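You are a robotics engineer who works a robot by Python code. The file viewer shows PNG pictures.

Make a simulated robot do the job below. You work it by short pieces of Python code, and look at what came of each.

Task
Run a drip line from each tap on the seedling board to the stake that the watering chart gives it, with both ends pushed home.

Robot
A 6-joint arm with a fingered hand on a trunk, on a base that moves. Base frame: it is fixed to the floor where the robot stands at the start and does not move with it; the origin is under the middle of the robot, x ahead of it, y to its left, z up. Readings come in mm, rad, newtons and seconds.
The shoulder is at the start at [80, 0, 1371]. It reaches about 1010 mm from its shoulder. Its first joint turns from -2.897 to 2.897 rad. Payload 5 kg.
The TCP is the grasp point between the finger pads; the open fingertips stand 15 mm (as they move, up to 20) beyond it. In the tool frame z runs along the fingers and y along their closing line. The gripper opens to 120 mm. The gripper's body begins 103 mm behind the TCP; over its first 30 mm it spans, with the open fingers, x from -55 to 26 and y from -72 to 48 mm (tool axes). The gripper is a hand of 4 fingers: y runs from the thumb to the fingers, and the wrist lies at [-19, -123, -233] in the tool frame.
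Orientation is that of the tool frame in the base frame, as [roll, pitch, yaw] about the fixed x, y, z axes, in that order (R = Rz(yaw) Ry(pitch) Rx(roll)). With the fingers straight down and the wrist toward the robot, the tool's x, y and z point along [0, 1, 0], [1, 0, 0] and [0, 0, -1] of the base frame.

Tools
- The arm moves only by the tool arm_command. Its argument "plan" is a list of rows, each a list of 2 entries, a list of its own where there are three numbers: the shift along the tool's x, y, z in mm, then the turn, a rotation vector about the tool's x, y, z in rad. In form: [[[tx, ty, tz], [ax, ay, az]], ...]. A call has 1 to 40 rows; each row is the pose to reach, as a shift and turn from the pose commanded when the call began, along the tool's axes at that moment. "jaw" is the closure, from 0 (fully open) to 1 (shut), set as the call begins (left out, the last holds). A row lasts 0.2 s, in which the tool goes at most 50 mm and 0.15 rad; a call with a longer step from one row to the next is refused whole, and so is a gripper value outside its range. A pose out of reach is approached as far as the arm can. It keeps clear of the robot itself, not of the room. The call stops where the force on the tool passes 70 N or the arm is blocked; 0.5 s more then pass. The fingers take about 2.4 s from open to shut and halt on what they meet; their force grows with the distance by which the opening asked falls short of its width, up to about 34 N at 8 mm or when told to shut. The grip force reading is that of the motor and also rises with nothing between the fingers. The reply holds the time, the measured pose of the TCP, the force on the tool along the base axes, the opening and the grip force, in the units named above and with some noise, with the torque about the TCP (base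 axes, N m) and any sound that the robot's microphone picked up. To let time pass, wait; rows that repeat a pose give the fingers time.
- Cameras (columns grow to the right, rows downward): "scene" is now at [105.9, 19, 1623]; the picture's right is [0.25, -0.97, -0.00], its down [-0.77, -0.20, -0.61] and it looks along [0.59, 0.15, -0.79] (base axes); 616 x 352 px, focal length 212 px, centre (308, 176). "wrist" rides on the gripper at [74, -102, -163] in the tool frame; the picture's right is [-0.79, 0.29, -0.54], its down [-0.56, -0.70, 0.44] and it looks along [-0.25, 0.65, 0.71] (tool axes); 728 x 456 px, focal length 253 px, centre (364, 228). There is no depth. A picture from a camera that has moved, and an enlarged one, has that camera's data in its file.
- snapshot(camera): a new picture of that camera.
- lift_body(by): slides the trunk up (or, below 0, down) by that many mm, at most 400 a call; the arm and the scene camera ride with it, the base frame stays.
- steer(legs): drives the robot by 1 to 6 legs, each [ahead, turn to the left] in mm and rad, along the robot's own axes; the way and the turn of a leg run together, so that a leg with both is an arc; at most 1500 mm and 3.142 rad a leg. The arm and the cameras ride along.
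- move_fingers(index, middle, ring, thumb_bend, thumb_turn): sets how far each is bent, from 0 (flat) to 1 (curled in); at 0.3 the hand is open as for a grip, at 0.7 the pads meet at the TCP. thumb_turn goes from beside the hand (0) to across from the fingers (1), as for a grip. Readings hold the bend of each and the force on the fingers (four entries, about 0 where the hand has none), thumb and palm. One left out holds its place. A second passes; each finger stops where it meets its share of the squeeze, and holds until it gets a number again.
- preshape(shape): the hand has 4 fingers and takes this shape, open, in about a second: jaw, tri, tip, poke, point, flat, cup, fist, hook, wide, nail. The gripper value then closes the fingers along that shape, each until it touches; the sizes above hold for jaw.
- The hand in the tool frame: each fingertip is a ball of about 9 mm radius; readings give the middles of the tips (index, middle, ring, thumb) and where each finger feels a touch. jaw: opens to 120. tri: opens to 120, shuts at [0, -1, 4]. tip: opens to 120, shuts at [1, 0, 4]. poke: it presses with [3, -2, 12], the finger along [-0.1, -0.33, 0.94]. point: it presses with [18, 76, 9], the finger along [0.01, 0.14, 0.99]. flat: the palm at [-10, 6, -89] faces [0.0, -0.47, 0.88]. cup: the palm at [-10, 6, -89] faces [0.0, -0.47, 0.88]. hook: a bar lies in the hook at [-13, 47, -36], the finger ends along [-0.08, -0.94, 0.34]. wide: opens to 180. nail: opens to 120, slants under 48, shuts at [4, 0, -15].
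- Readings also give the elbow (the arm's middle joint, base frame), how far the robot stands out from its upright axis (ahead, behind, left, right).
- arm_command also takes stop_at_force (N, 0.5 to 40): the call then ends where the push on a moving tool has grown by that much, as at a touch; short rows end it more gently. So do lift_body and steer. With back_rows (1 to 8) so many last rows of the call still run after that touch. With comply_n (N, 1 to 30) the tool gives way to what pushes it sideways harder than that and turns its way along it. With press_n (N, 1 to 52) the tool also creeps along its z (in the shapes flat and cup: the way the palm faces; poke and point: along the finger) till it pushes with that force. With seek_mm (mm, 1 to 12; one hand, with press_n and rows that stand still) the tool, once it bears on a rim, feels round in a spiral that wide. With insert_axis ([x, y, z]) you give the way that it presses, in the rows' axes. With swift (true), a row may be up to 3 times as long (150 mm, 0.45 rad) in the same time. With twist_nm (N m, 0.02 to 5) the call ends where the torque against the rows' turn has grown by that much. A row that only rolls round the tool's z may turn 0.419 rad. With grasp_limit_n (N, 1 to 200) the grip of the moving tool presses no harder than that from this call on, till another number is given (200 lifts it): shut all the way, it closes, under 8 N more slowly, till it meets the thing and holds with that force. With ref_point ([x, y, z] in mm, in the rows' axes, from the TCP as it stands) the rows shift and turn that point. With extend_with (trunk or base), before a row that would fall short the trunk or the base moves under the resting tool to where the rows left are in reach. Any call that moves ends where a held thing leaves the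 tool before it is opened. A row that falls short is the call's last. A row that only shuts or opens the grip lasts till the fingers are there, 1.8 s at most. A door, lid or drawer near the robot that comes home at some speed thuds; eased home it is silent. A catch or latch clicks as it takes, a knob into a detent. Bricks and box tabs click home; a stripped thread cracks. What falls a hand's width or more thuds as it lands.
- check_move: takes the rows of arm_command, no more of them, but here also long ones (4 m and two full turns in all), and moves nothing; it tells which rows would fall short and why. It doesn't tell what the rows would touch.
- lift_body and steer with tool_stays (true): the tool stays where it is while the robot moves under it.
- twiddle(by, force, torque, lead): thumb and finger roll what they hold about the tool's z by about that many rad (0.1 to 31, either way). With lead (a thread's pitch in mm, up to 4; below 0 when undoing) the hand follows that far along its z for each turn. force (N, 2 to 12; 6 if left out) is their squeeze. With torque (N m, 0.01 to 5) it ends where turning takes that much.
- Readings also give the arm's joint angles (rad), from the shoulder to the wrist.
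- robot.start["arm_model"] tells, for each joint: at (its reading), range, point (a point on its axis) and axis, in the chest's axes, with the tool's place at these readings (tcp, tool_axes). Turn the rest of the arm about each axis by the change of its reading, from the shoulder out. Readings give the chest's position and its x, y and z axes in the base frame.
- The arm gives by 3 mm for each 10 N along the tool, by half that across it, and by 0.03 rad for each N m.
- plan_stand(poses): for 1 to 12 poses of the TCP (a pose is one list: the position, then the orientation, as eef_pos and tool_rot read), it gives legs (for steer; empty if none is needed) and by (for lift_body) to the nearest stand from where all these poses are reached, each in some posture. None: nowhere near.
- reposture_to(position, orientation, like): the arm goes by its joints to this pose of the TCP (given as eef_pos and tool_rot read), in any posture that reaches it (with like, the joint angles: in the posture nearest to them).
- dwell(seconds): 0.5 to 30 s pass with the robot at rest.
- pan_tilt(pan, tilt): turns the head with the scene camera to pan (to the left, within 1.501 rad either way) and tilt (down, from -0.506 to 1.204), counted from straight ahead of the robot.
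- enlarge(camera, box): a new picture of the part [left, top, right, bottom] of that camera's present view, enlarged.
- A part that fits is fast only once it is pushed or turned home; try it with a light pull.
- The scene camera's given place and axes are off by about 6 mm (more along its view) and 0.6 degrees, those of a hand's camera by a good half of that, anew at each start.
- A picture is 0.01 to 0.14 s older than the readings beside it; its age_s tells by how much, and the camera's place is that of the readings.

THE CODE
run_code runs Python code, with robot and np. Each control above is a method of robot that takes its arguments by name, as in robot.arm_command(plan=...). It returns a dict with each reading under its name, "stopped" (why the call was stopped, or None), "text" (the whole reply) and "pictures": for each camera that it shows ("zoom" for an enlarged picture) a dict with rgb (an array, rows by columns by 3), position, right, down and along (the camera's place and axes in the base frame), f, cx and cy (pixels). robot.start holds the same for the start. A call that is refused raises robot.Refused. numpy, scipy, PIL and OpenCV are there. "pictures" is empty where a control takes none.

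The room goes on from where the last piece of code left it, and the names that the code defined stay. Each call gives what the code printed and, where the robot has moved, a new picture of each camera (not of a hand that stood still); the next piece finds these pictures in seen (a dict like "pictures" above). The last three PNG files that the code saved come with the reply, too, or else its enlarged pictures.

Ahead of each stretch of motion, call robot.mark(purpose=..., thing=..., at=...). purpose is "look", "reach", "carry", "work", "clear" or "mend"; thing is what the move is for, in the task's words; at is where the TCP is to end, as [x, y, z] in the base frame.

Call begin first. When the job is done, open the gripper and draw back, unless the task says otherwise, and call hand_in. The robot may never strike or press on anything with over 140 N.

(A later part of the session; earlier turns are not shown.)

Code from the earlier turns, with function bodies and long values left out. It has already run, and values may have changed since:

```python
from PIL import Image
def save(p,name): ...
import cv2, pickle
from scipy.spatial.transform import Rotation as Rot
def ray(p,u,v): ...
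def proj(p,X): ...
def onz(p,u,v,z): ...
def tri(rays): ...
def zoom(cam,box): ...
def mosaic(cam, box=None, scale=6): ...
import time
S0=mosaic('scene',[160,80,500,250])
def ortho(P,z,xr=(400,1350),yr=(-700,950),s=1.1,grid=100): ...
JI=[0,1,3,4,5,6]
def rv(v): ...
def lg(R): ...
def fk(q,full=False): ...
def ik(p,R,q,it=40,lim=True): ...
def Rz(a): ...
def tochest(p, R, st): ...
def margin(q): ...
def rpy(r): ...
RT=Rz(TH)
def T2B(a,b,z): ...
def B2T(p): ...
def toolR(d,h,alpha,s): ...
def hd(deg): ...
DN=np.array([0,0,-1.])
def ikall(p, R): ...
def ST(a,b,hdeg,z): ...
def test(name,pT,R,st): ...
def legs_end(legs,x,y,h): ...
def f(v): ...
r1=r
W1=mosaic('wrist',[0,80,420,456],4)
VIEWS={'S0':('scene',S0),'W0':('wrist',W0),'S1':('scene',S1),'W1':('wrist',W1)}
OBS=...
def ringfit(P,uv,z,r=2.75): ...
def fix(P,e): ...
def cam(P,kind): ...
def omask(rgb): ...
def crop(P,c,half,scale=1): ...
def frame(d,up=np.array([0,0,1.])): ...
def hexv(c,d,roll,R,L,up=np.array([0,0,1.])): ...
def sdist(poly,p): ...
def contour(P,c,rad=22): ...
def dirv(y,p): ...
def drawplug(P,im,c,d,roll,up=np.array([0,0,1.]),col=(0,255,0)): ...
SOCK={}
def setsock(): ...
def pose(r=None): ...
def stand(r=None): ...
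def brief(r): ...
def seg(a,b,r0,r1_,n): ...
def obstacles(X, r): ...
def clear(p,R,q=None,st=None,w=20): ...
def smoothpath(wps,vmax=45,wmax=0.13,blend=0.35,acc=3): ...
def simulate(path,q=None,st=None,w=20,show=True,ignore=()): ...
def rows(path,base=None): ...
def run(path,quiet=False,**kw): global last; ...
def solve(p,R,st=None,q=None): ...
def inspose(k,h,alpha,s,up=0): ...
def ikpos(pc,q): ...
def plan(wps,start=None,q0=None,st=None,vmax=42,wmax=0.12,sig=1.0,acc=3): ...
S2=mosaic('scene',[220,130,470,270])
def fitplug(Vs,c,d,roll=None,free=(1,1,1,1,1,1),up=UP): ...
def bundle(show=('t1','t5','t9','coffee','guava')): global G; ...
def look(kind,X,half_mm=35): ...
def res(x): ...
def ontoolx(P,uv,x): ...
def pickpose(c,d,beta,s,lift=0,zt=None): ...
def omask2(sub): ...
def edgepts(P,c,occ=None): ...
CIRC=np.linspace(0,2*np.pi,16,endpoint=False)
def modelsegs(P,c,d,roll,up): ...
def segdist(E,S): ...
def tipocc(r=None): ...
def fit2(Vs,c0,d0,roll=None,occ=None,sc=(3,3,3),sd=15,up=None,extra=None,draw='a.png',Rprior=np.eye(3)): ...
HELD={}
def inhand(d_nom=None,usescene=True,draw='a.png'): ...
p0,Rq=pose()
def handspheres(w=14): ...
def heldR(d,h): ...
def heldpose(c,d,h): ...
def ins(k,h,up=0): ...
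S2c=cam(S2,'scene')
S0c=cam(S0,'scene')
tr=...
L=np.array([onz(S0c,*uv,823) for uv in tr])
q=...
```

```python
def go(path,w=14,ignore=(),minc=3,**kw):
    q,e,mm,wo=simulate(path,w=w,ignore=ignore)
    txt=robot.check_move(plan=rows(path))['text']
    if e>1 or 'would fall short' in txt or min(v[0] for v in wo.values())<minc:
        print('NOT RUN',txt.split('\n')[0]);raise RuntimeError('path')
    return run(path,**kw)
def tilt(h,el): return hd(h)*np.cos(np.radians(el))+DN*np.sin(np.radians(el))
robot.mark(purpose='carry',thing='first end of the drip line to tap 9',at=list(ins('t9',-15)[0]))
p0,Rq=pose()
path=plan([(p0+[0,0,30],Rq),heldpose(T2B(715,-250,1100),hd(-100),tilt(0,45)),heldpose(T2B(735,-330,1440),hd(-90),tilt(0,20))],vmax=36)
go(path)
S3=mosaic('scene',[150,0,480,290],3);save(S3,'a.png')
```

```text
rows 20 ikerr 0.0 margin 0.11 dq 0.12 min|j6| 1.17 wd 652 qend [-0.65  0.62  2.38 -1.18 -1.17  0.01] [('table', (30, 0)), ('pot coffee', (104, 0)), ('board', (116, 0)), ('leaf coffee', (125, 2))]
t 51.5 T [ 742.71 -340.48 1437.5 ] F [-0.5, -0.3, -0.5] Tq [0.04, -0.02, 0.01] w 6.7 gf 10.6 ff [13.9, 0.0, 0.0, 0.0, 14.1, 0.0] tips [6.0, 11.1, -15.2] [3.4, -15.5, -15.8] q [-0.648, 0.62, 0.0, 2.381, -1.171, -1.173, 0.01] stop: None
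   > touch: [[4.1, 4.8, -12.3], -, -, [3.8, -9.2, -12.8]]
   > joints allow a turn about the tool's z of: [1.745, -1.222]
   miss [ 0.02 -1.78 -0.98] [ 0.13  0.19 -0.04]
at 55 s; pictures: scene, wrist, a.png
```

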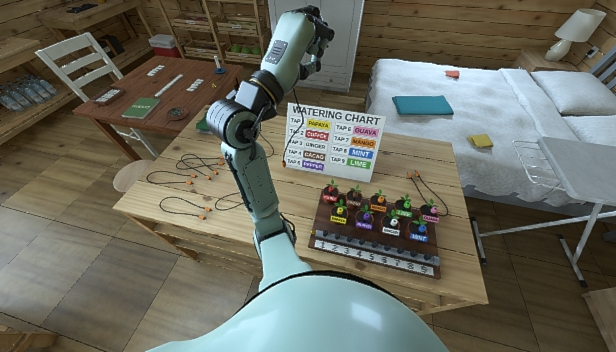

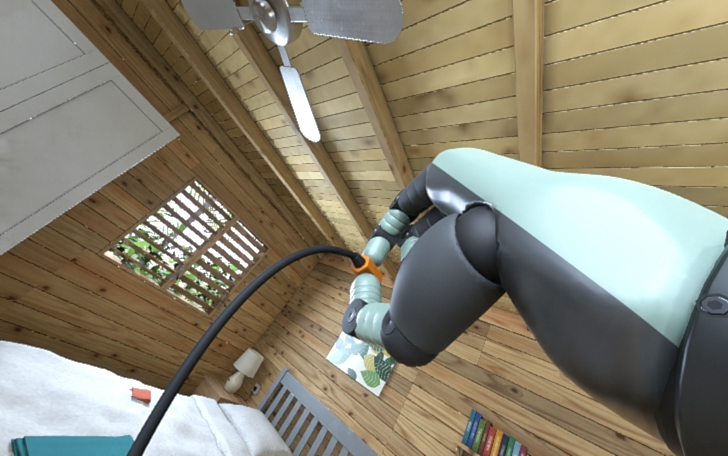

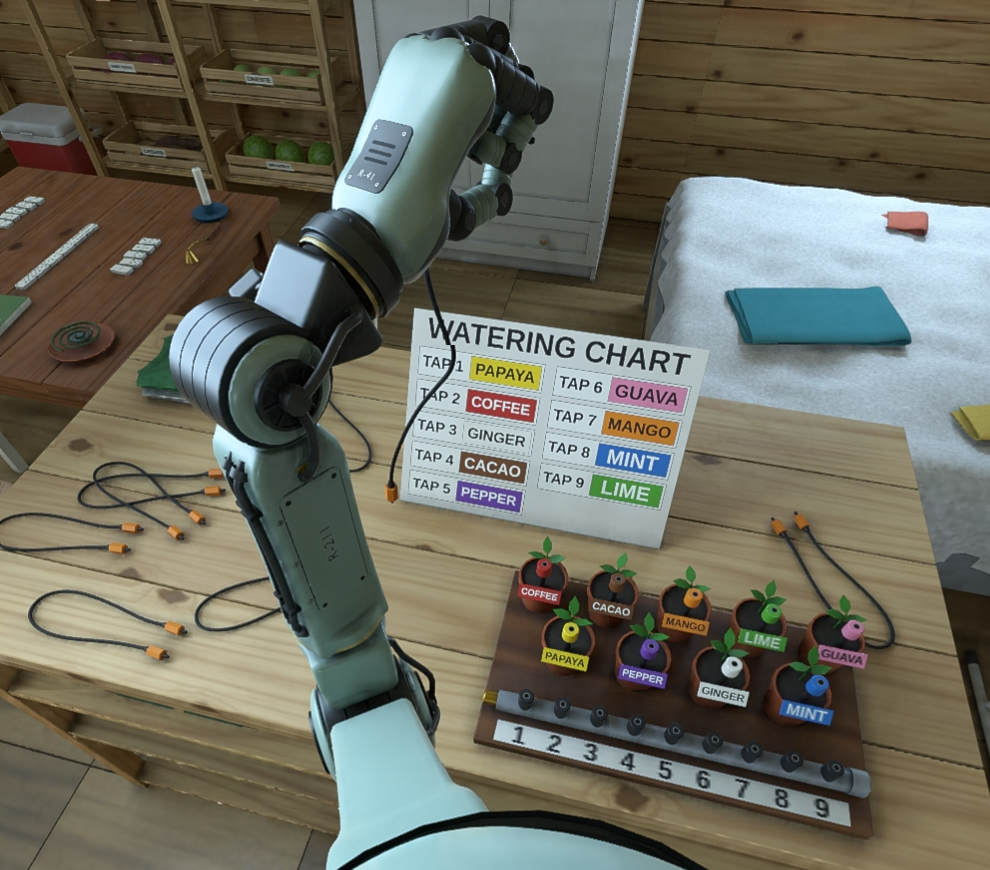

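```python
last=robot.dwell(seconds=0.5);brief(last)
inhand(usescene=False,draw='b.png')
Zs=cam(zoom('scene',[230,60,350,180]),'scene');save(Zs,'a.png');print({k:v for k,v in Zs.items() if k!='rgb'})
S3c=cam(S3,'scene')
for z in (960,1000,1040,1080): print(z,B2T(onz(S3c,391,493,z)))
```

```text
t 55.4 T [ 742.66 -340.35 1437.4 ] F [0.2, -0.5, -0.3] Tq [-0.03, -0.02, -0.07] w 6.8 gf 10.2 ff [9.4, 0.0, 0.1, 0.1, 9.7, 0.0] tips [4.2, 12.0, -15.0] [3.4, -15.5, -15.8] q [-0.648, 0.618, 0.0, 2.381, -1.173, -1.171, 0.012] stop: None
   > mean force: [0.1, 0.2, 0.06]
   > touch: [[3.4, 5.4, -15.2], -, -, [2.3, -9.5, -14.3]]
held c [  3.63  -0.17 -11.24] rel. tips [-0.17  1.58  4.16] alpha -62.8 yaw 2.0 roll 26 cost 0.111 off [0. 0.] tip [-14.16   0.53  -2.12]
{'position': array([ 390.97, -307.11, 1627.02]), 'right': array([ 0.57, -0.82, -0.  ]), 'down': array([-0.65, -0.45, -0.61]), 'along': array([ 0.49,  0.35, -0.8 ]), 'f': 621.1, 'cx': 360.8, 'cy': 340.3, 'age_s': 0.043}
960 [ 778.09 -176.53  960.  ]
1000 [ 746.72 -191.54 1000.  ]
1040 [ 715.34 -206.55 1040.  ]
1080 [ 683.97 -221.56 1080.  ]
at 55 s; pictures: scene, wrist, b.png, a.png
```

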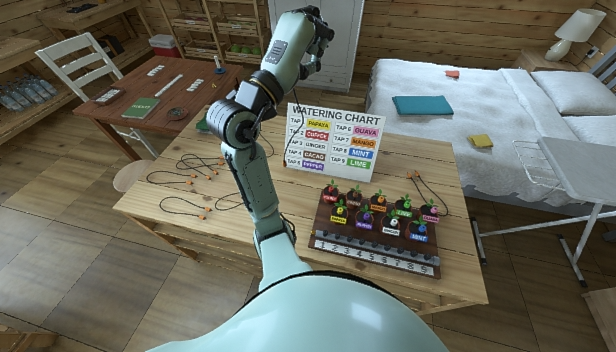

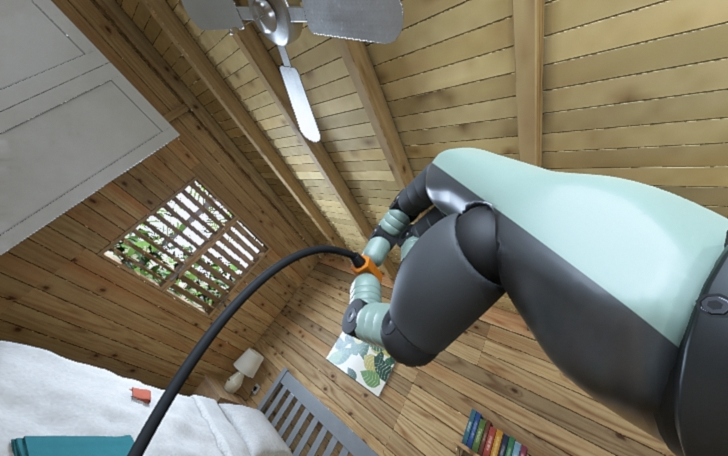

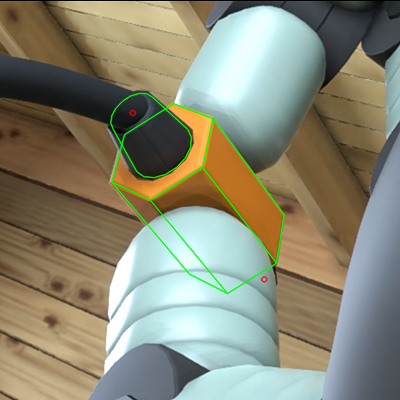

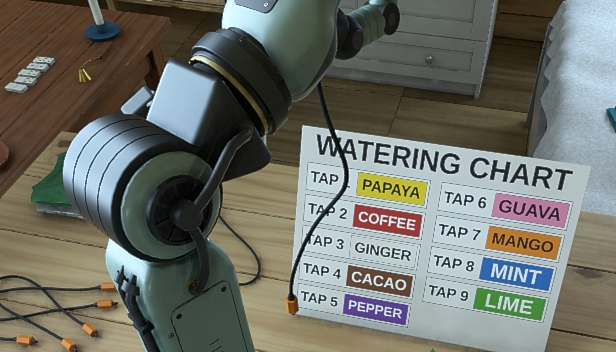

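```python
path=plan([heldpose(T2B(760,-650,1440),hd(-115),tilt(-25,20)),heldpose(T2B(690,-930,1400),hd(-140),tilt(-50,20)),heldpose(T2B(670,-985,1290),hd(-140),tilt(-50,20))],vmax=40)
go(path)
S3=mosaic('scene',[330,60,616,320],4);save(S3,'a.png')
```

```text
rows 21 ikerr 0.0 margin 0.12 dq 0.09 min|j6| 0.68 wd 491 qend [ 0.69  0.46  1.93 -0.98 -0.68  0.52] [('papaya', (126, 8)), ('pot papaya', (135, 8)), ('t1', (137, 6)), ('pepper', (137, 10))]
t 60.1 T [ 668.35 -998.54 1288.6 ] F [-0.5, -1.0, -0.1] Tq [0.03, 0.0, -0.01] w 6.3 gf 9.9 ff [9.2, 0.0, 0.0, 0.0, 9.3, 0.0] tips [4.3, 10.8, -14.2] [3.4, -16.0, -15.6] q [0.695, 0.461, 0.0, 1.932, -0.983, -0.686, 0.518] stop: None
   > touch: [[3.6, 4.8, -13.9], -, -, [2.4, -9.6, -14.3]]
   > joints allow a turn about the tool's z of: [2.443, -2.443]
   miss [-0.3  -2.14  1.43] [-0.02 -0.11 -0.12]
at 63 s; pictures: scene, wrist, a.png
```

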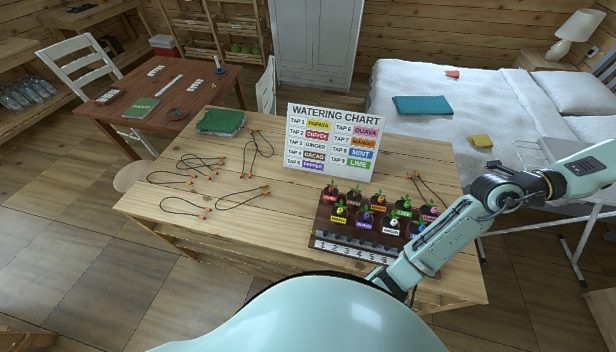

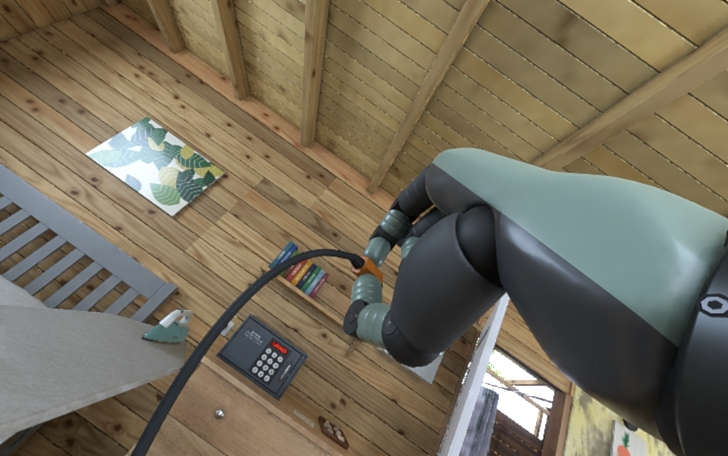

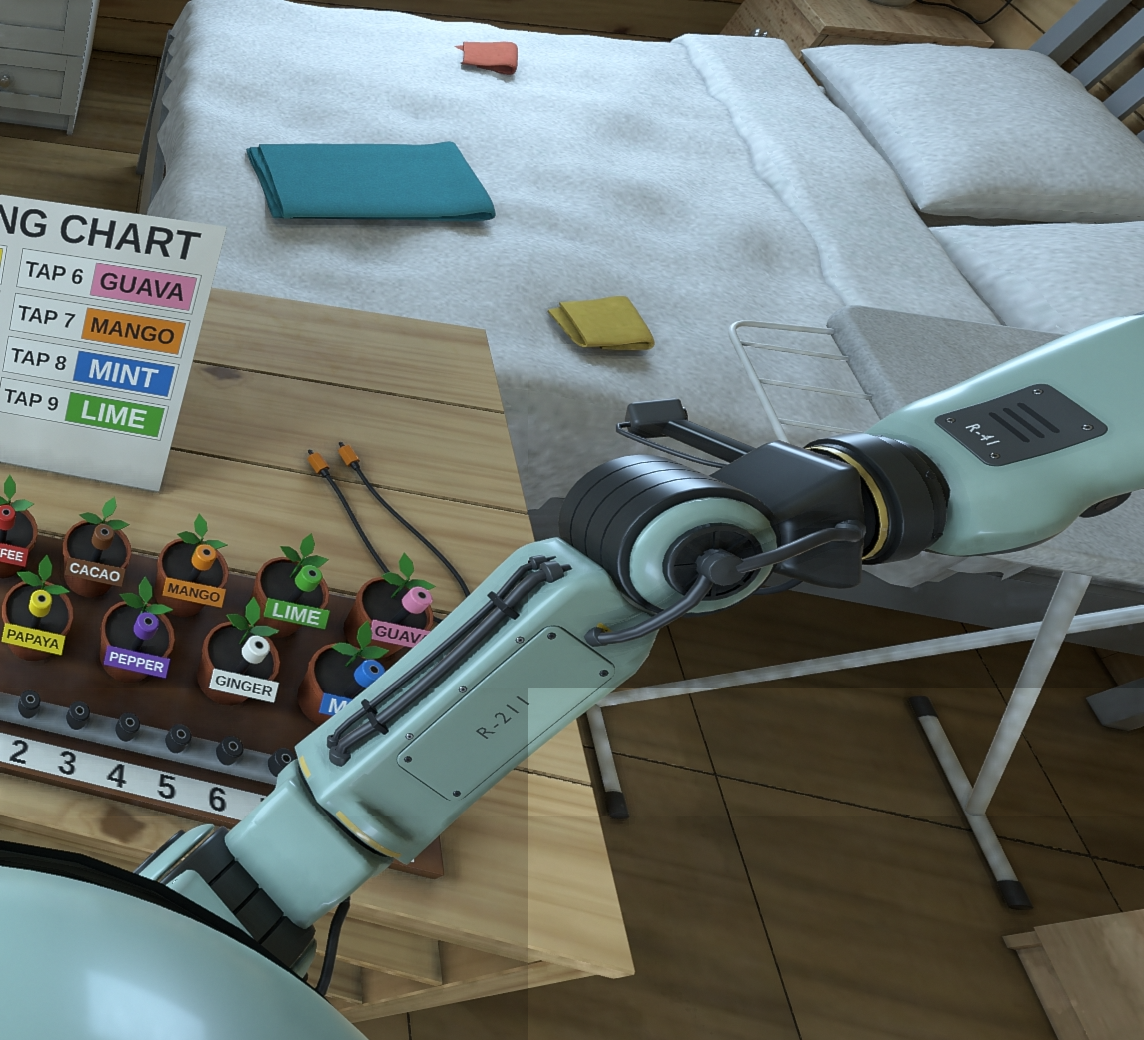

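```python
path=plan([heldpose(T2B(645,-970,1200),tilt(-148,15),tilt(-55,15)),heldpose(T2B(555,-900,1090),tilt(-175,50),tilt(-55,0)),ins('t9',-18,95),ins('t9',-15,27)],vmax=32,wmax=0.11)
go(path)
S3=mosaic('scene',[360,150,520,300],5);save(S3,'a.png')
```

```text
rows 22 ikerr 0.0 margin 0.27 dq 0.22 min|j6| 0.65 wd 517 qend [ 0.7  -0.34  2.12 -0.4  -0.65  1.73] [('t9', (28, 21)), ('pot mint', (29, 21)), ('t8', (31, 21)), ('pipe', (37, 21))]
NOT RUN would fall short: row 20, 21, 22 (row 20: the arm would meet the robot's body; short by 27.0 mm and 0.052 rad; the last pose is in reach with the trunk moved by -100.0 mm; with extend_with the robot looks for a place from which the rows are in reach)
Traceback (most recent call last):
  File "code36", line 3, in <module>
    go(path)
    ~~^^^^^^
  File "code33", line 6, in go
    print('NOT RUN',txt.split('\n')[0]);raise RuntimeError('path')
                                        ^^^^^^^^^^^^^^^^^^^^^^^^^^
RuntimeError: path
at 63 s; pictures: scene, wrist
```

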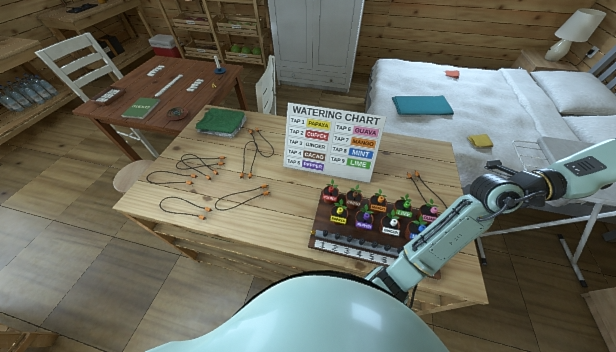

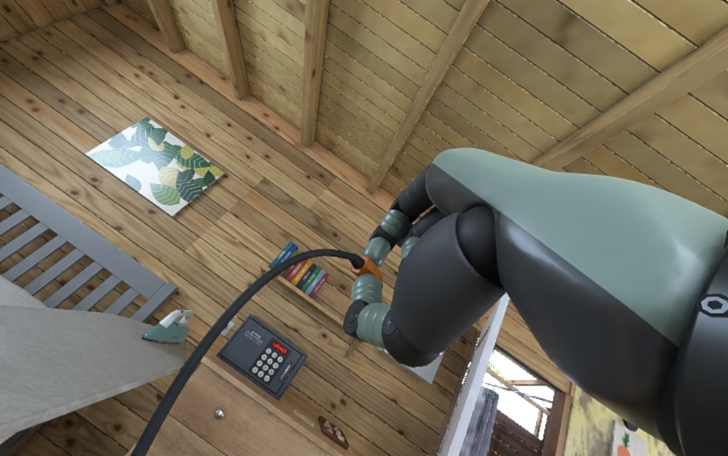

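```python
q=np.array(last['joint angles'])
for i,(p,R) in enumerate(path):
    q,e=ik(*tochest(p,R,stand()),q)
    if i>15: print(i+1,q[JI],fk(q,True)[2][2])
def nomR(h,al,s): return toolR(DN,hd(h),np.radians(al),s)
def nomins(k,h,al,s,up=0): R=nomR(h,al,s);return SOCK[k]+[0,0,11+up]-R@np.array([3.5,-1,-11.5]),R
for a_,z in ((140,1370),(140,1270),(50,1370),(50,1300)):
    print('stand a',a_,'z',z)
    for k in ('t9','t7','t5','t3','t1'):
        print(' ',k,[(h,s_,None if (q:=solve(*nomins(k,h,62,s_),ST(a_,-440,0,z))) is None else q[[1,3,5]].round(2).tolist()) for h,s_ in ((0,-1),(-15,-1),(-30,-1),(-45,-1),(-30,1))])
```

```text
17 [ 0.55 -0.17  2.28 -0.74 -1.17  1.77] [  54.77   15.47 -407.83]
18 [ 0.59 -0.23  2.29 -0.63 -1.06  1.77] [  34.71   30.13 -405.27]
19 [ 0.64 -0.29  2.27 -0.5  -0.91  1.76] [  16.32   47.05 -401.18]
20 [ 0.68 -0.33  2.2  -0.43 -0.76  1.74] [   6.22   59.33 -397.81]
21 [ 0.7  -0.34  2.15 -0.41 -0.69  1.73] [   3.71   63.75 -396.66]
22 [ 0.7  -0.34  2.12 -0.4  -0.65  1.73] [   3.12   65.39 -396.28]
stand a 140 z 1370
  t9 [(0, -1, [-0.31, 2.01, -0.58]), (-15, -1, [-0.34, 2.03, -0.56]), (-30, -1, [-0.29, 2.0, -0.89]), (-45, -1, [-0.18, 1.91, -1.25]), (-30, 1, [-0.02, 1.86, -1.52])]
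  t7 [(0, -1, [-0.48, 2.12, -0.46]), (-15, -1, [-0.46, 2.11, -0.74]), (-30, -1, [-0.36, 2.05, -1.17]), (-45, -1, [-0.22, 1.94, -1.52]), (-30, 1, [-0.22, 2.06, -1.42])]
  t5 [(0, -1, [-0.59, 2.18, -0.62]), (-15, -1, [-0.5, 2.13, -1.14]), (-30, -1, [-0.35, 2.04, -1.52]), (-45, -1, [-0.2, 1.92, -1.8]), (-30, 1, [-0.42, 2.21, -1.23])]
  t3 [(0, -1, [-0.57, 2.17, -1.15]), (-15, -1, [-0.42, 2.09, -1.55]), (-30, -1, [-0.26, 1.98, -1.83]), (-45, -1, [-0.11, 1.84, -2.05]), (-30, 1, [-0.59, 2.29, -0.88])]
  t1 [(0, -1, [-0.43, 2.1, -1.55]), (-15, -1, [-0.28, 1.99, -1.83]), (-30, -1, [-0.12, 1.85, -2.05]), (-45, -1, [0.02, 1.7, -2.23]), (-30, 1, [-0.64, 2.32, -0.49])]
stand a 140 z 1270
  t9 [(0, -1, [-0.26, 2.27, -0.87]), (-15, -1, [-0.29, 2.3, -0.85]), (-30, -1, [-0.24, 2.26, -1.09]), (-45, -1, [-0.13, 2.16, -1.4]), (-30, 1, [0.06, 2.08, -1.64])]
  t7 [(0, -1, [-0.45, 2.4, -0.76]), (-15, -1, [-0.43, 2.39, -0.96]), (-30, -1, [-0.32, 2.32, -1.33]), (-45, -1, [-0.17, 2.2, -1.64]), (-30, 1, [-0.14, 2.3, -1.56])]
  t5 [(0, -1, [-0.57, 2.46, -0.85]), (-15, -1, [-0.47, 2.41, -1.29]), (-30, -1, [-0.31, 2.31, -1.64]), (-45, -1, [-0.15, 2.18, -1.9]), (-30, 1, [-0.34, 2.46, -1.4])]
  t3 [(0, -1, [-0.55, 2.45, -1.29]), (-15, -1, [-0.38, 2.36, -1.66]), (-30, -1, [-0.22, 2.24, -1.92]), (-45, -1, [-0.06, 2.09, -2.13]), (-30, 1, [-0.53, 2.57, -1.1])]
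  t1 [(0, -1, [-0.4, 2.37, -1.67]), (-15, -1, [-0.23, 2.25, -1.93]), (-30, -1, [-0.07, 2.1, -2.13]), (-45, -1, [0.06, 1.95, -2.3]), (-30, 1, [-0.6, 2.59, -0.82])]
stand a 50 z 1370
  t9 [(0, -1, [-0.16, 1.89, -0.54]), (-15, -1, [-0.16, 1.88, -0.69]), (-30, -1, [-0.09, 1.82, -1.0]), (-45, -1, [0.03, 1.69, -1.32]), (-30, 1, [0.08, 1.75, -1.33])]
  t7 [(0, -1, [-0.29, 2.0, -0.57]), (-15, -1, [-0.24, 1.96, -0.87]), (-30, -1, [-0.14, 1.87, -1.23]), (-45, -1, [-0.0, 1.73, -1.53]), (-30, 1, [-0.1, 1.95, -1.22])]
  t5 [(0, -1, [-0.36, 2.05, -0.75]), (-15, -1, [-0.27, 1.98, -1.14]), (-30, -1, [-0.13, 1.86, -1.48]), (-45, -1, [0.02, 1.71, -1.74]), (-30, 1, [-0.25, 2.09, -1.04])]
  t3 [(0, -1, [-0.35, 2.04, -1.06]), (-15, -1, [-0.22, 1.94, -1.42]), (-30, -1, [-0.07, 1.8, -1.71]), (-45, -1, [0.09, 1.63, -1.94]), (-30, 1, [-0.36, 2.17, -0.8])]
  t1 [(0, -1, [-0.26, 1.97, -1.36]), (-15, -1, [-0.11, 1.84, -1.66]), (-30, -1, [0.04, 1.67, -1.9]), (-45, -1, [0.2, 1.48, -2.09]), (-30, 1, [-0.4, 2.19, -0.62])]
stand a 50 z 1300
  t9 [(0, -1, [-0.14, 2.07, -0.75]), (-15, -1, [-0.13, 2.07, -0.86]), (-30, -1, [-0.06, 2.0, -1.13]), (-45, -1, [0.05, 1.87, -1.41]), (-30, 1, [0.12, 1.91, -1.43])]
  t7 [(0, -1, [-0.27, 2.19, -0.77]), (-15, -1, [-0.22, 2.15, -1.01]), (-30, -1, [-0.11, 2.05, -1.33]), (-45, -1, [0.02, 1.91, -1.61]), (-30, 1, [-0.05, 2.11, -1.34])]
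  t5 [(0, -1, [-0.34, 2.24, -0.91]), (-15, -1, [-0.24, 2.17, -1.25]), (-30, -1, [-0.11, 2.04, -1.56]), (-45, -1, [0.04, 1.88, -1.81]), (-30, 1, [-0.2, 2.26, -1.18])]
  t3 [(0, -1, [-0.33, 2.23, -1.18]), (-15, -1, [-0.19, 2.12, -1.51]), (-30, -1, [-0.04, 1.98, -1.78]), (-45, -1, [0.11, 1.8, -2.0]), (-30, 1, [-0.32, 2.35, -0.98])]
  t1 [(0, -1, [-0.23, 2.16, -1.45]), (-15, -1, [-0.08, 2.02, -1.73]), (-30, -1, [0.07, 1.85, -1.96]), (-45, -1, [0.21, 1.67, -2.16]), (-30, 1, [-0.35, 2.37, -0.84])]
at 63 s; pictures: none, as the robot has not moved
```

```python
print(sorted(clear(*ins('t9',-38,0),w=14).items(),key=lambda t:t[1])[:4])
path=plan([heldpose(T2B(645,-970,1200),tilt(-148,15),tilt(-55,15)),heldpose(T2B(555,-900,1090),tilt(-175,50),tilt(-58,0)),ins('t9',-38,95),ins('t9',-38,27)],vmax=32,wmax=0.11)
go(path)
S3=mosaic('scene',[360,150,520,300],5);save(S3,'a.png')
```

```text
[('t9', np.float64(0.7253289560790108)), ('t8', np.float64(6.834672328394028)), ('pot mint', np.float64(12.462057515109834)), ('pipe', np.float64(13.449729822919881))]
rows 21 ikerr 0.0 margin 0.39 dq 0.21 min|j6| 0.69 wd 520 qend [ 0.37 -0.24  2.03 -1.01 -1.15  2.4 ] [('pot mint', (14, 20)), ('t8', (22, 20)), ('t9', (28, 20)), ('mint', (30, 20))]
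t 68.0 T [ 576.41 -777.62  912.4 ] F [-0.3, -0.9, 0.3] Tq [0.0, -0.02, 0.0] w 7.0 gf 10.0 ff [9.9, 0.0, 0.1, 0.1, 10.0, 0.0] tips [5.0, 11.2, -15.3] [4.4, -15.7, -15.6] q [0.374, -0.237, 0.0, 2.035, -1.005, -1.15, 2.4] stop: None
   > touch: [[4.2, 4.2, -15.0], -, -, [2.8, -9.3, -14.0]]
   > joints allow a turn about the tool's z of: [1.396, -0.175]
   miss [0.56 0.79 0.68] [-0.06 -0.02  0.23]
at 68 s; pictures: scene, wrist, a.png
```

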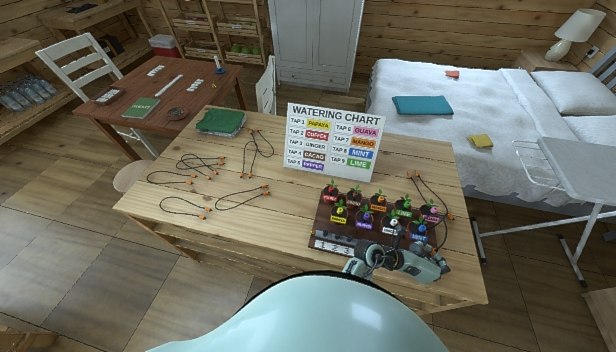

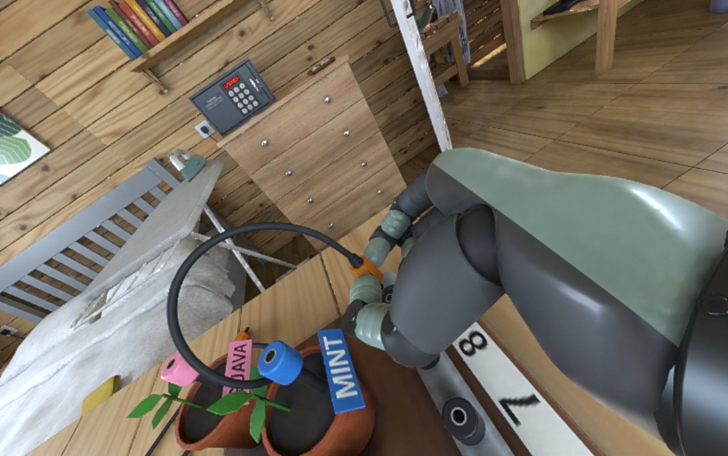

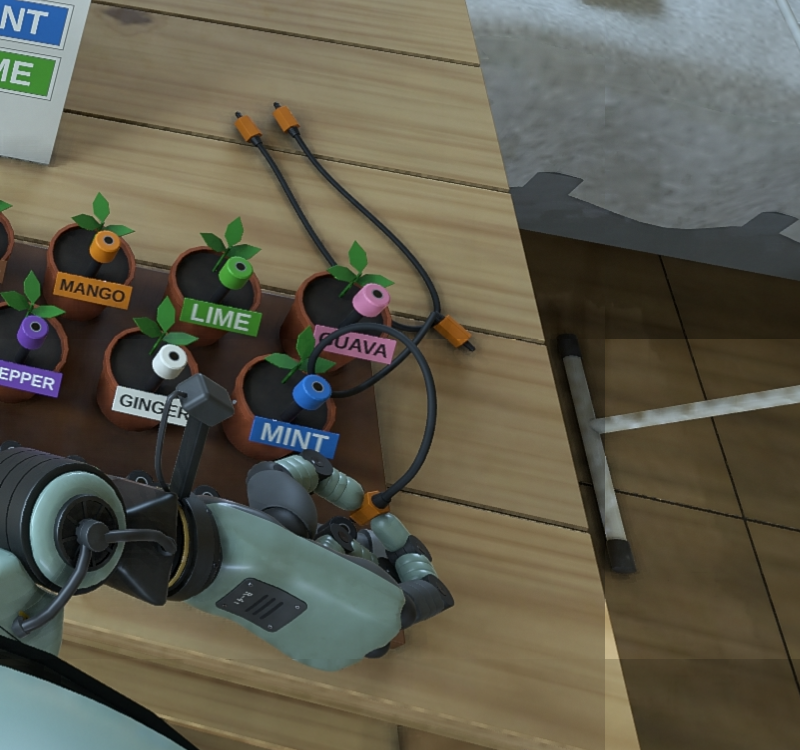

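```python
inhand()
def socklook(names,kind='wrist',add=None,draw='b.png'):
    ims=[]
    for k in names:
        P=look(kind,SOCK[k],16);uv0=proj(P,SOCK[k]);best=None
        s=P['f']/((SOCK[k]-P['position'])@P['along'])
        uv,rr=ringfit(P,uv0,SOCK[k][2],3.1);o,d=ray(P,*uv);e=(o+d*((SOCK[k]-o)@d))-SOCK[k]
        print(k,'seen-model',B2T(e),'r %.2f'%rr)
        Q=crop(P,uv0,16*s,300/(32*s));im=cv2.resize(Q['rgb'],(300,300))
        ring=3.15*np.stack([np.cos(CIRC),np.sin(CIRC),0*CIRC],1)
        for X,col in ((SOCK[k],(255,0,0)),(SOCK[k]+e,(0,255,0))):
            for u in proj(Q,X+ring): cv2.circle(im,(int(u[0]),int(u[1])),1,col,-1)
        ims.append(im)
        if add:
            P0=fix(P,np.zeros(6));raw=robot.snapshot(camera=kind)['pictures'][kind];raw=dict(raw);raw.pop('rgb')
            if add not in VIEWS: raw['f']*=6;raw['cx']*=6;raw['cy']*=6;VIEWS[add]=(kind,raw)
            OBS.append([add,k,proj(cam(VIEWS[add][1],kind),SOCK[k]+e),2.0])
    Image.fromarray(np.hstack(ims)).save(draw)
socklook(['t7','mint','t9'])
```

```text
held c [  4.89  -1.19 -10.74] rel. tips [0.19 1.06 4.71] alpha -68.9 yaw 1.9 roll 26 cost 0.137 off [ 0.12 -0.62] tip [-13.76  -0.52  -3.55]
t7 seen-model [ 0.44  0.18 -0.01] r 3.32
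mint seen-model [ 0.52 -0.15  0.56] r 3.32
t9 seen-model [ 0.39 -0.22  0.21] r 3.22
at 68 s; pictures: a.png, b.png
```

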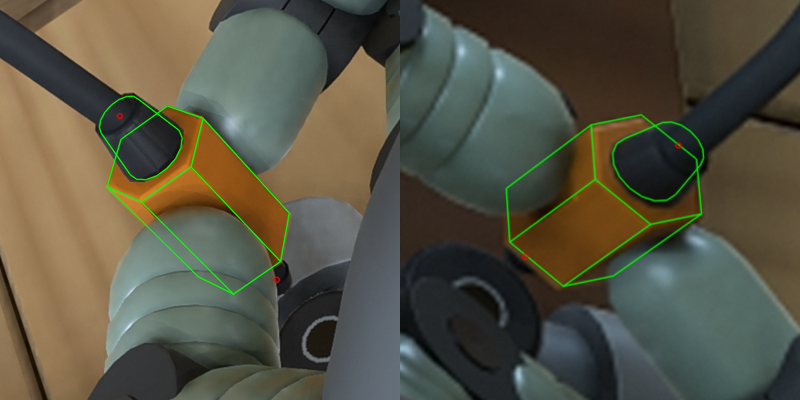

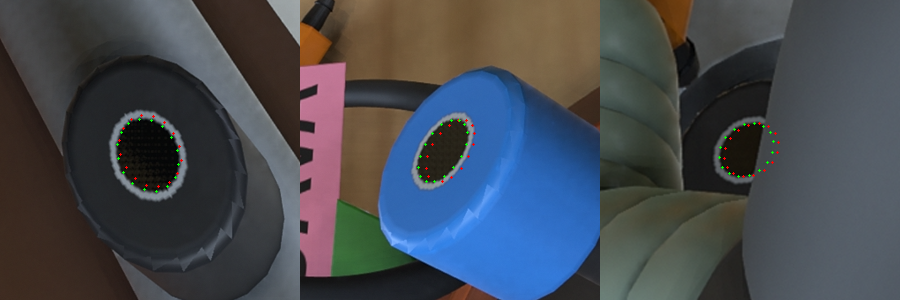

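```python
for k in SOCK: SOCK[k]=SOCK[k]+RT@np.array([0.3,0,0.2])
robot.mark(purpose='work',thing='first end of the drip line into tap 9',at=list(ins('t9',-34,0)[0]))
path=plan([ins('t9',-34,12)],vmax=15,wmax=0.07)
go(path,ignore=('t9',),minc=1)
def report(k):
    p,R=pose();c=p+R@HELD['c'];d=R@HELD['d'];print('   tip-socket',B2T(c+20*d-SOCK[k]),'face',B2T(c+11*d-SOCK[k]),'lean deg',np.degrees(B2T(d)[:2]))
inhand();report('t9')
```

```text
rows 4 ikerr 0.0 margin 0.44 dq 0.07 min|j6| 0.94 wd 482 qend [ 0.42 -0.29  1.97 -1.09 -0.94  2.56] [('pot mint', (14, 0)), ('t8', (15, 3)), ('pipe', (18, 3)), ('t7', (26, 3))]
NOT RUN would fall short: row 4 (row 4: the arm would meet the robot's body; short by 3.0 mm and 0.017 rad; the last pose is in reach with the trunk moved by 50.0 mm; with extend_with the robot looks for a place from which the rows are in reach)
Traceback (most recent call last):
  File "code40", line 5, in <module>
    go(path,ignore=('t9',),minc=1)
    ~~^^^^^^^^^^^^^^^^^^^^^^^^^^^^
  File "code33", line 6, in go
    print('NOT RUN',txt.split('\n')[0]);raise RuntimeError('path')
                                        ^^^^^^^^^^^^^^^^^^^^^^^^^^
RuntimeError: path
at 68 s; pictures: scene, wrist
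```

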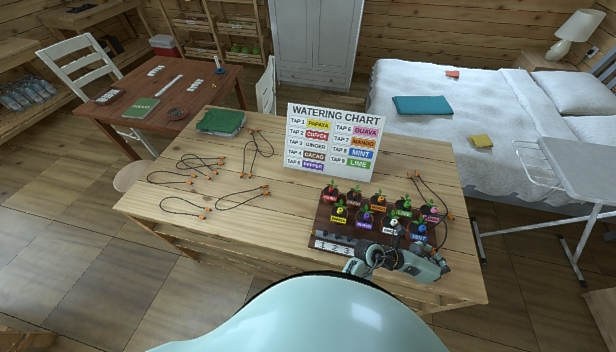

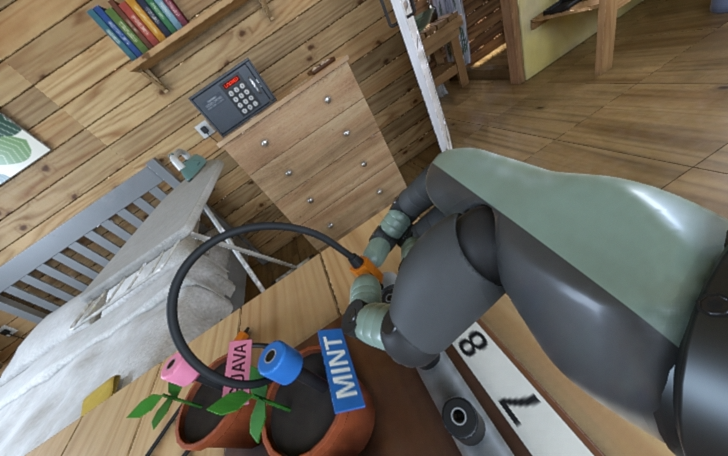

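```python
def report(k):
    p,R=pose();c=p+R@HELD['c'];d=R@HELD['d'];print('   tip-socket',B2T(c+20*d-SOCK[k]),'face',B2T(c+11*d-SOCK[k]),'lean deg',np.degrees(B2T(d)[:2]))
H=-40
print(robot.check_move(plan=rows([ins('t9',H,12),ins('t9',H,-5)]))['text'].split('\n')[0],solve(*ins('t9',H,-5)),sorted(clear(*ins('t9',H,0),w=14).items(),key=lambda t:t[1])[:4])
path=plan([ins('t9',H,12)],vmax=15,wmax=0.07)
go(path,ignore=('t9',),minc=1)
inhand();report('t9')
```

```text
every row is in reach [ 0.35 -0.24  0.    1.88 -1.18 -1.08  2.69] [('t9', np.float64(-0.2655433087933261)), ('t8', np.float64(5.10995234433361)), ('pipe', np.float64(10.163367414726068)), ('pot mint', np.float64(12.919646004631112))]
rows 4 ikerr 0.0 margin 0.36 dq 0.08 min|j6| 1.10 wd 492 qend [ 0.35 -0.25  1.93 -1.15 -1.1   2.64] [('pot mint', (13, 3)), ('t8', (14, 2)), ('pipe', (15, 3)), ('t7', (27, 3))]
t 69.1 T [ 574.87 -780.24  894.7 ] F [-0.1, 0.1, 0.6] Tq [0.02, 0.02, 0.01] w 7.0 gf 9.4 ff [9.8, 0.0, 0.1, 0.1, 9.7, 0.0] tips [5.0, 11.2, -15.3] [4.4, -15.7, -15.6] q [0.347, -0.248, 0.0, 1.927, -1.159, -1.1, 2.644] stop: None
   > touch: [[4.4, 4.3, -14.2], -, -, [2.9, -9.3, -15.3]]
   > joints allow a turn about the tool's z of: [1.222, -0.175]
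   miss [-0.39 -0.92 -2.12] [-0.06 -0.06 -0.12]
held c [  6.67  -2.28 -11.38] rel. tips [ 1.97 -0.03  4.07] alpha -68.7 yaw 1.8 roll 26 cost 0.132 off [-0.08 -0.82] tip [-11.95  -1.65  -4.11]
   tip-socket [ 0.42 -0.2   2.79] face [ 0.38 -0.18 11.79] lean deg [ 0.29 -0.14]
at 69 s; pictures: scene, wrist, a.png
```

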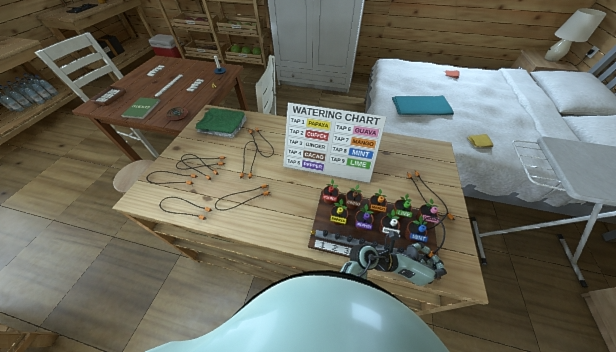

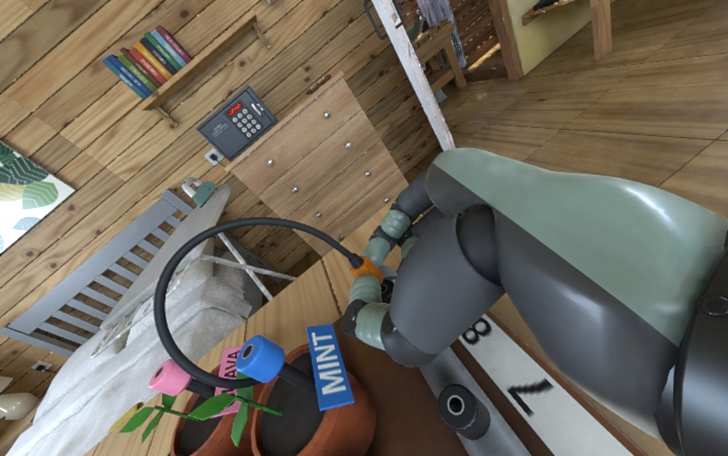

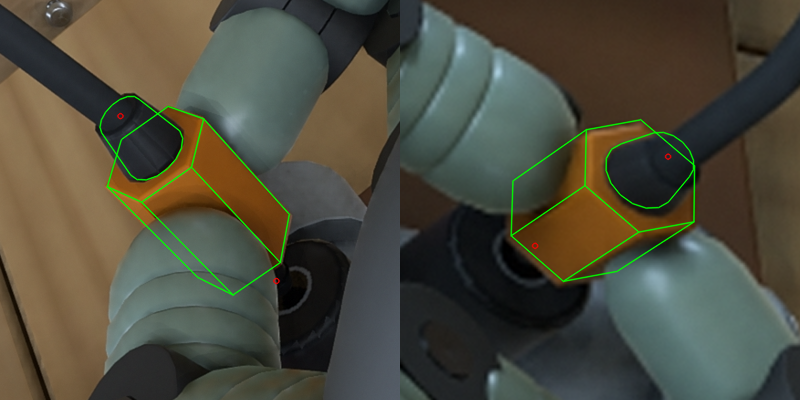

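```python
def camM(P):
    U,_,Vt=np.linalg.svd(np.stack([P['right'],P['down'],P['along']],1));return U@Vt
pairs=[(robot.start,robot.start['pictures']['wrist']),(r1,W1)]
CT_R=Rot.from_matrix([pose(r)[1].T@camM(P) for r,P in pairs]).mean().as_matrix();CT_p=np.mean([pose(r)[1].T@(P['position']-pose(r)[0]) for r,P in pairs],0)
print(CT_p,[pose(r)[1].T@(P['position']-pose(r)[0]) for r,P in pairs],CT_R.T.round(4).tolist())
def sync():
    P=robot.snapshot(camera='wrist')['pictures']['wrist'];R=camM(P)@CT_R.T;p=P['position']-R@CT_p
    last['eef_pos']=p.tolist();last['tool_rot']=Rot.from_matrix(R).as_euler('xyz').tolist()
def run(path,quiet=False,**kw):
    global last
    assert len(path)<=40,len(path)
    last=robot.arm_command(plan=rows(path),**kw)
    time.sleep(0.4);sync()
    if not quiet:
        brief(last);p,R=pose();print('   miss',B2T(p-path[-1][0]),np.degrees(lg(R@path[-1][1].T)))
    return last
pw,Rw=pose();cw=pw+Rw@HELD['c'];sync();p,R=pose();HELD['c']=R.T@(cw-p);print(HELD['c']);report('t9')
path=[ins('t9',H,u) for u in (10.5,9.5,8.5,7.5,6.5,5.5,4.5)]
run(path,stop_at_force=4);report('t9')
```

```text
[  73.03 -100.44 -164.06] [array([  73.02, -100.41, -164.07]), array([  73.04, -100.48, -164.06])] [[-0.7884, 0.2895, -0.5427], [-0.5607, -0.7011, 0.4405], [-0.253, 0.6516, 0.7151]]
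[  3.77  -0.44 -11.61]
   tip-socket [ 0.41 -0.24  2.79] face [ 0.37 -0.2  11.79] lean deg [ 0.25 -0.26]
t 71.1 T [ 577.38 -777.26  891.09] F [0.4, 5.0, 0.1] Tq [0.05, -0.02, -0.09] w 7.1 gf 21.6 ff [17.7, 0.0, 0.0, 0.0, 22.7, 0.1] tips [12.1, 8.0, -14.4] [2.9, -15.7, -16.9] q [0.344, -0.25, 0.0, 1.918, -1.152, -1.093, 2.651] stop: stopped in row 7: the force on the tool changed by as much as was asked; the commanded pose now lies on the row's line, as far along as the tool got
   > touch: [[9.7, 4.3, -15.7], -, -, [4.0, -8.7, -15.0]]
   > joints allow a turn about the tool's z of: [1.222, -0.175]
   > stopped in row 7: the force on the tool changed by as much as was asked; the commanded pose now lies on the row's line, as far along as the tool got
   miss [0.77 2.29 1.05] [ 0.41 -0.14  0.1 ]
   tip-socket [ 0.81  2.35 -3.45] face [0.77 2.3  5.55] lean deg [0.28 0.34]
at 71 s; pictures: scene, wrist
```

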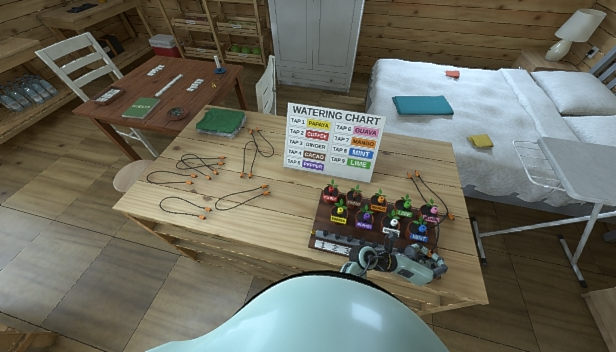

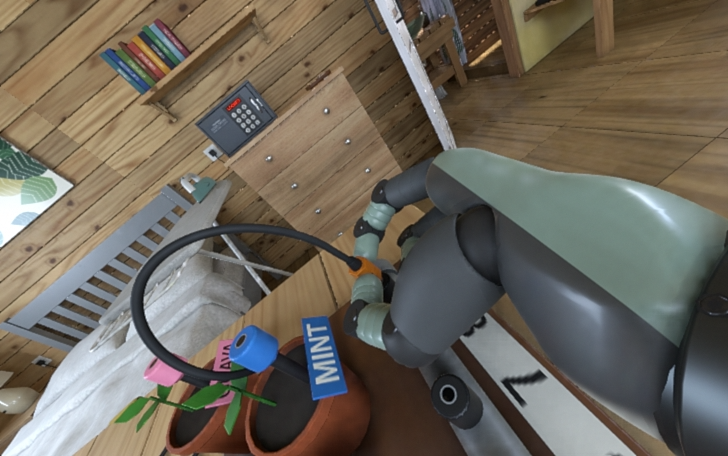

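```python
p,R=pose();c=p+R@HELD['c']
Zw=look('wrist',c,30);Zs=look('scene',c,45);save(Zw,'b.png');save(crop(Zs,proj(Zs,c),150,2.5),'c.png')
inhand();report('t9');print(last['bend'])
```

```text
held c [  6.48  -2.1  -13.83] rel. tips [-1.02  1.75  1.82] alpha -63.9 yaw 14.9 roll 18 cost 0.171 off [ 0.22 -0.07] tip [-10.88   3.06  -5.34]
   tip-socket [-0.77 -0.28  0.5 ] face [-0.03  1.69  9.25] lean deg [ -4.72 -12.56]
[0.75, 1.0, 1.0, 0.48, 1.0]
at 71 s; pictures: b.png, c.png, a.png
```

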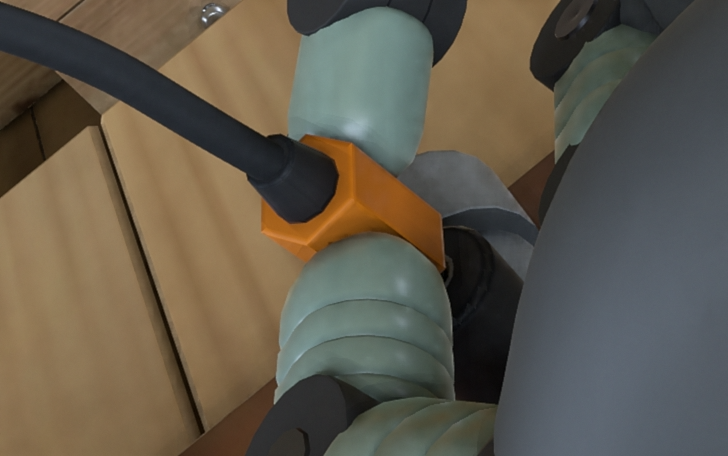

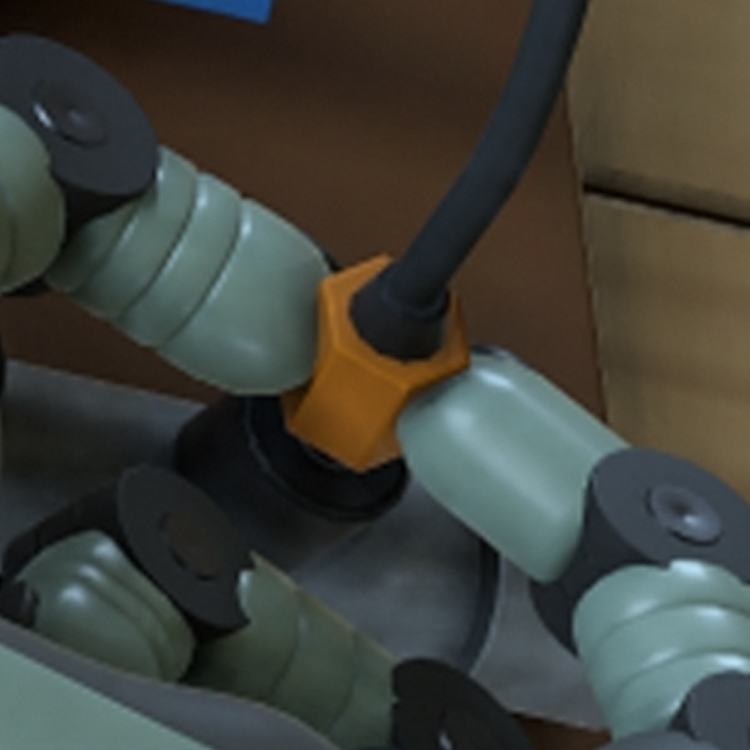

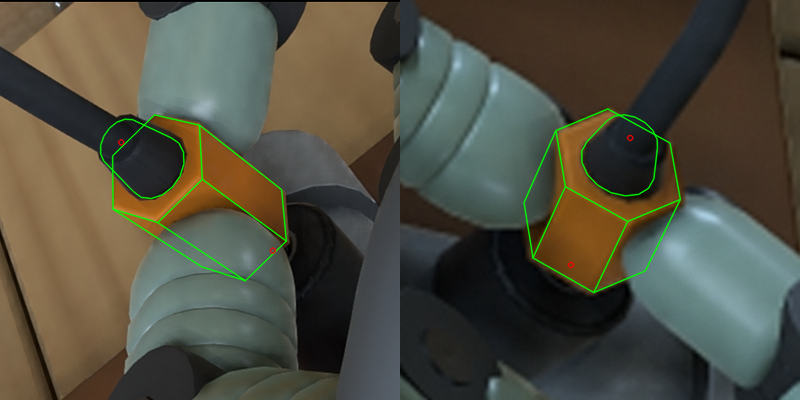

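```python
p0,Rq=pose()
run([(p0,Rq)]*3,jaw=1.0,grasp_limit_n=11);print(last['bend'])
inhand();report('t9')
```

```text
t 72.3 T [ 575.82 -779.21  890.71] F [-1.0, -2.0, 0.0] Tq [0.01, 0.0, 0.01] w 6.7 gf 5.1 ff [10.9, 0.1, 0.0, 0.0, 9.6, 0.0] tips [6.1, 12.1, -14.1] [5.4, -14.9, -16.9] q [0.349, -0.251, 0.0, 1.918, -1.154, -1.087, 2.648] stop: None
   > mean force: [-0.25, 0.1, 1.22]
   > touch: [[2.8, 6.0, -10.6], -, -, [3.8, -8.0, -12.8]]
   > joints allow a turn about the tool's z of: [1.222, -0.175]
   miss [-1.56 -1.96 -0.38] [-0.09  0.05 -0.06]
[0.74, 1.0, 1.0, 0.48, 1.0]
held c [  5.64  -0.22 -12.5 ] rel. tips [-0.11  1.18  3.  ] alpha -65.9 yaw -0.9 roll 30 cost 0.144 off [-0.64 -0.34] tip [-12.62  -0.53  -4.34]
   tip-socket [ 0.27  0.35 -1.72] face [-0.36  0.26  7.25] lean deg [4.05 0.52]
at 72 s; pictures: scene, wrist, a.png
```

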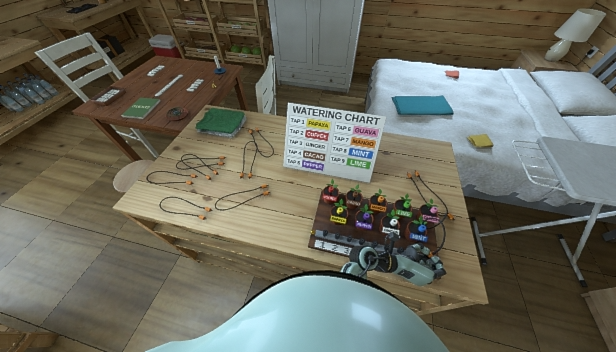

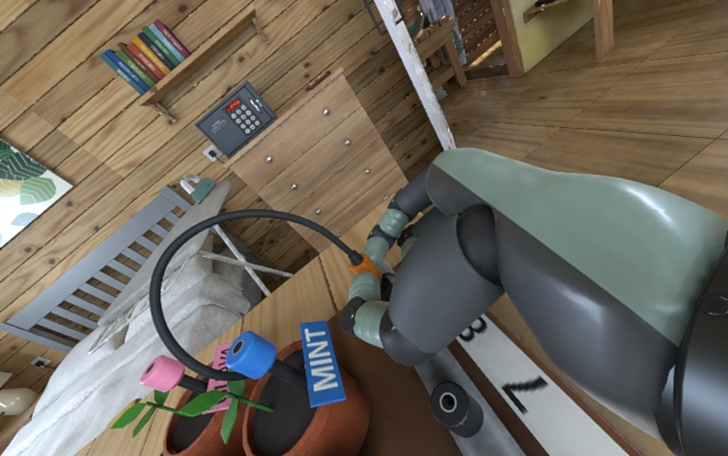

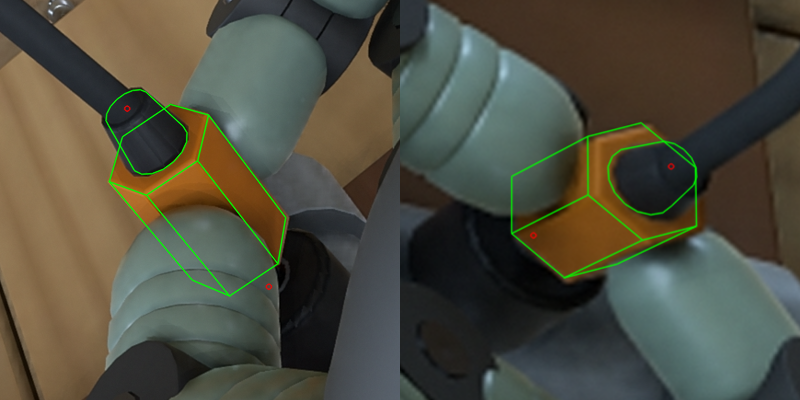

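```python
p0,Rq=pose()
run([(p0+[0,0,-h],Rq) for h in (1,2,3,4,4,4)],stop_at_force=7);
inhand();report('t9')
```

```text
t 73.6 T [ 575.21 -778.3   889.55] F [-0.6, -0.4, 3.3] Tq [0.02, 0.07, 0.0] w 7.4 gf 11.2 ff [10.2, 0.1, 0.0, 0.0, 9.9, 0.0] tips [3.5, 11.7, -13.7] [4.6, -16.4, -16.4] q [0.351, -0.251, 0.0, 1.913, -1.157, -1.084, 2.656] stop: None
   > mean force: [-1.35, -0.96, 4.33]
   > touch: [[2.0, 7.0, -10.4], -, -, [1.7, -8.1, -11.8]]
   > joints allow a turn about the tool's z of: [1.222, -0.175]
   miss [-0.61  0.91  2.84] [-0.12 -0.1   0.08]
held c [  5.76   0.45 -12.5 ] rel. tips [1.71 2.8  2.55] alpha -65.3 yaw -0.9 roll 82 cost 0.164 off [-0.73  0.04] tip [-12.41   0.14  -4.15]
   tip-socket [-0.58  0.54 -2.81] face [-1.29  0.55  6.16] lean deg [ 4.56 -0.03]
at 74 s; pictures: scene, wrist, a.png
```

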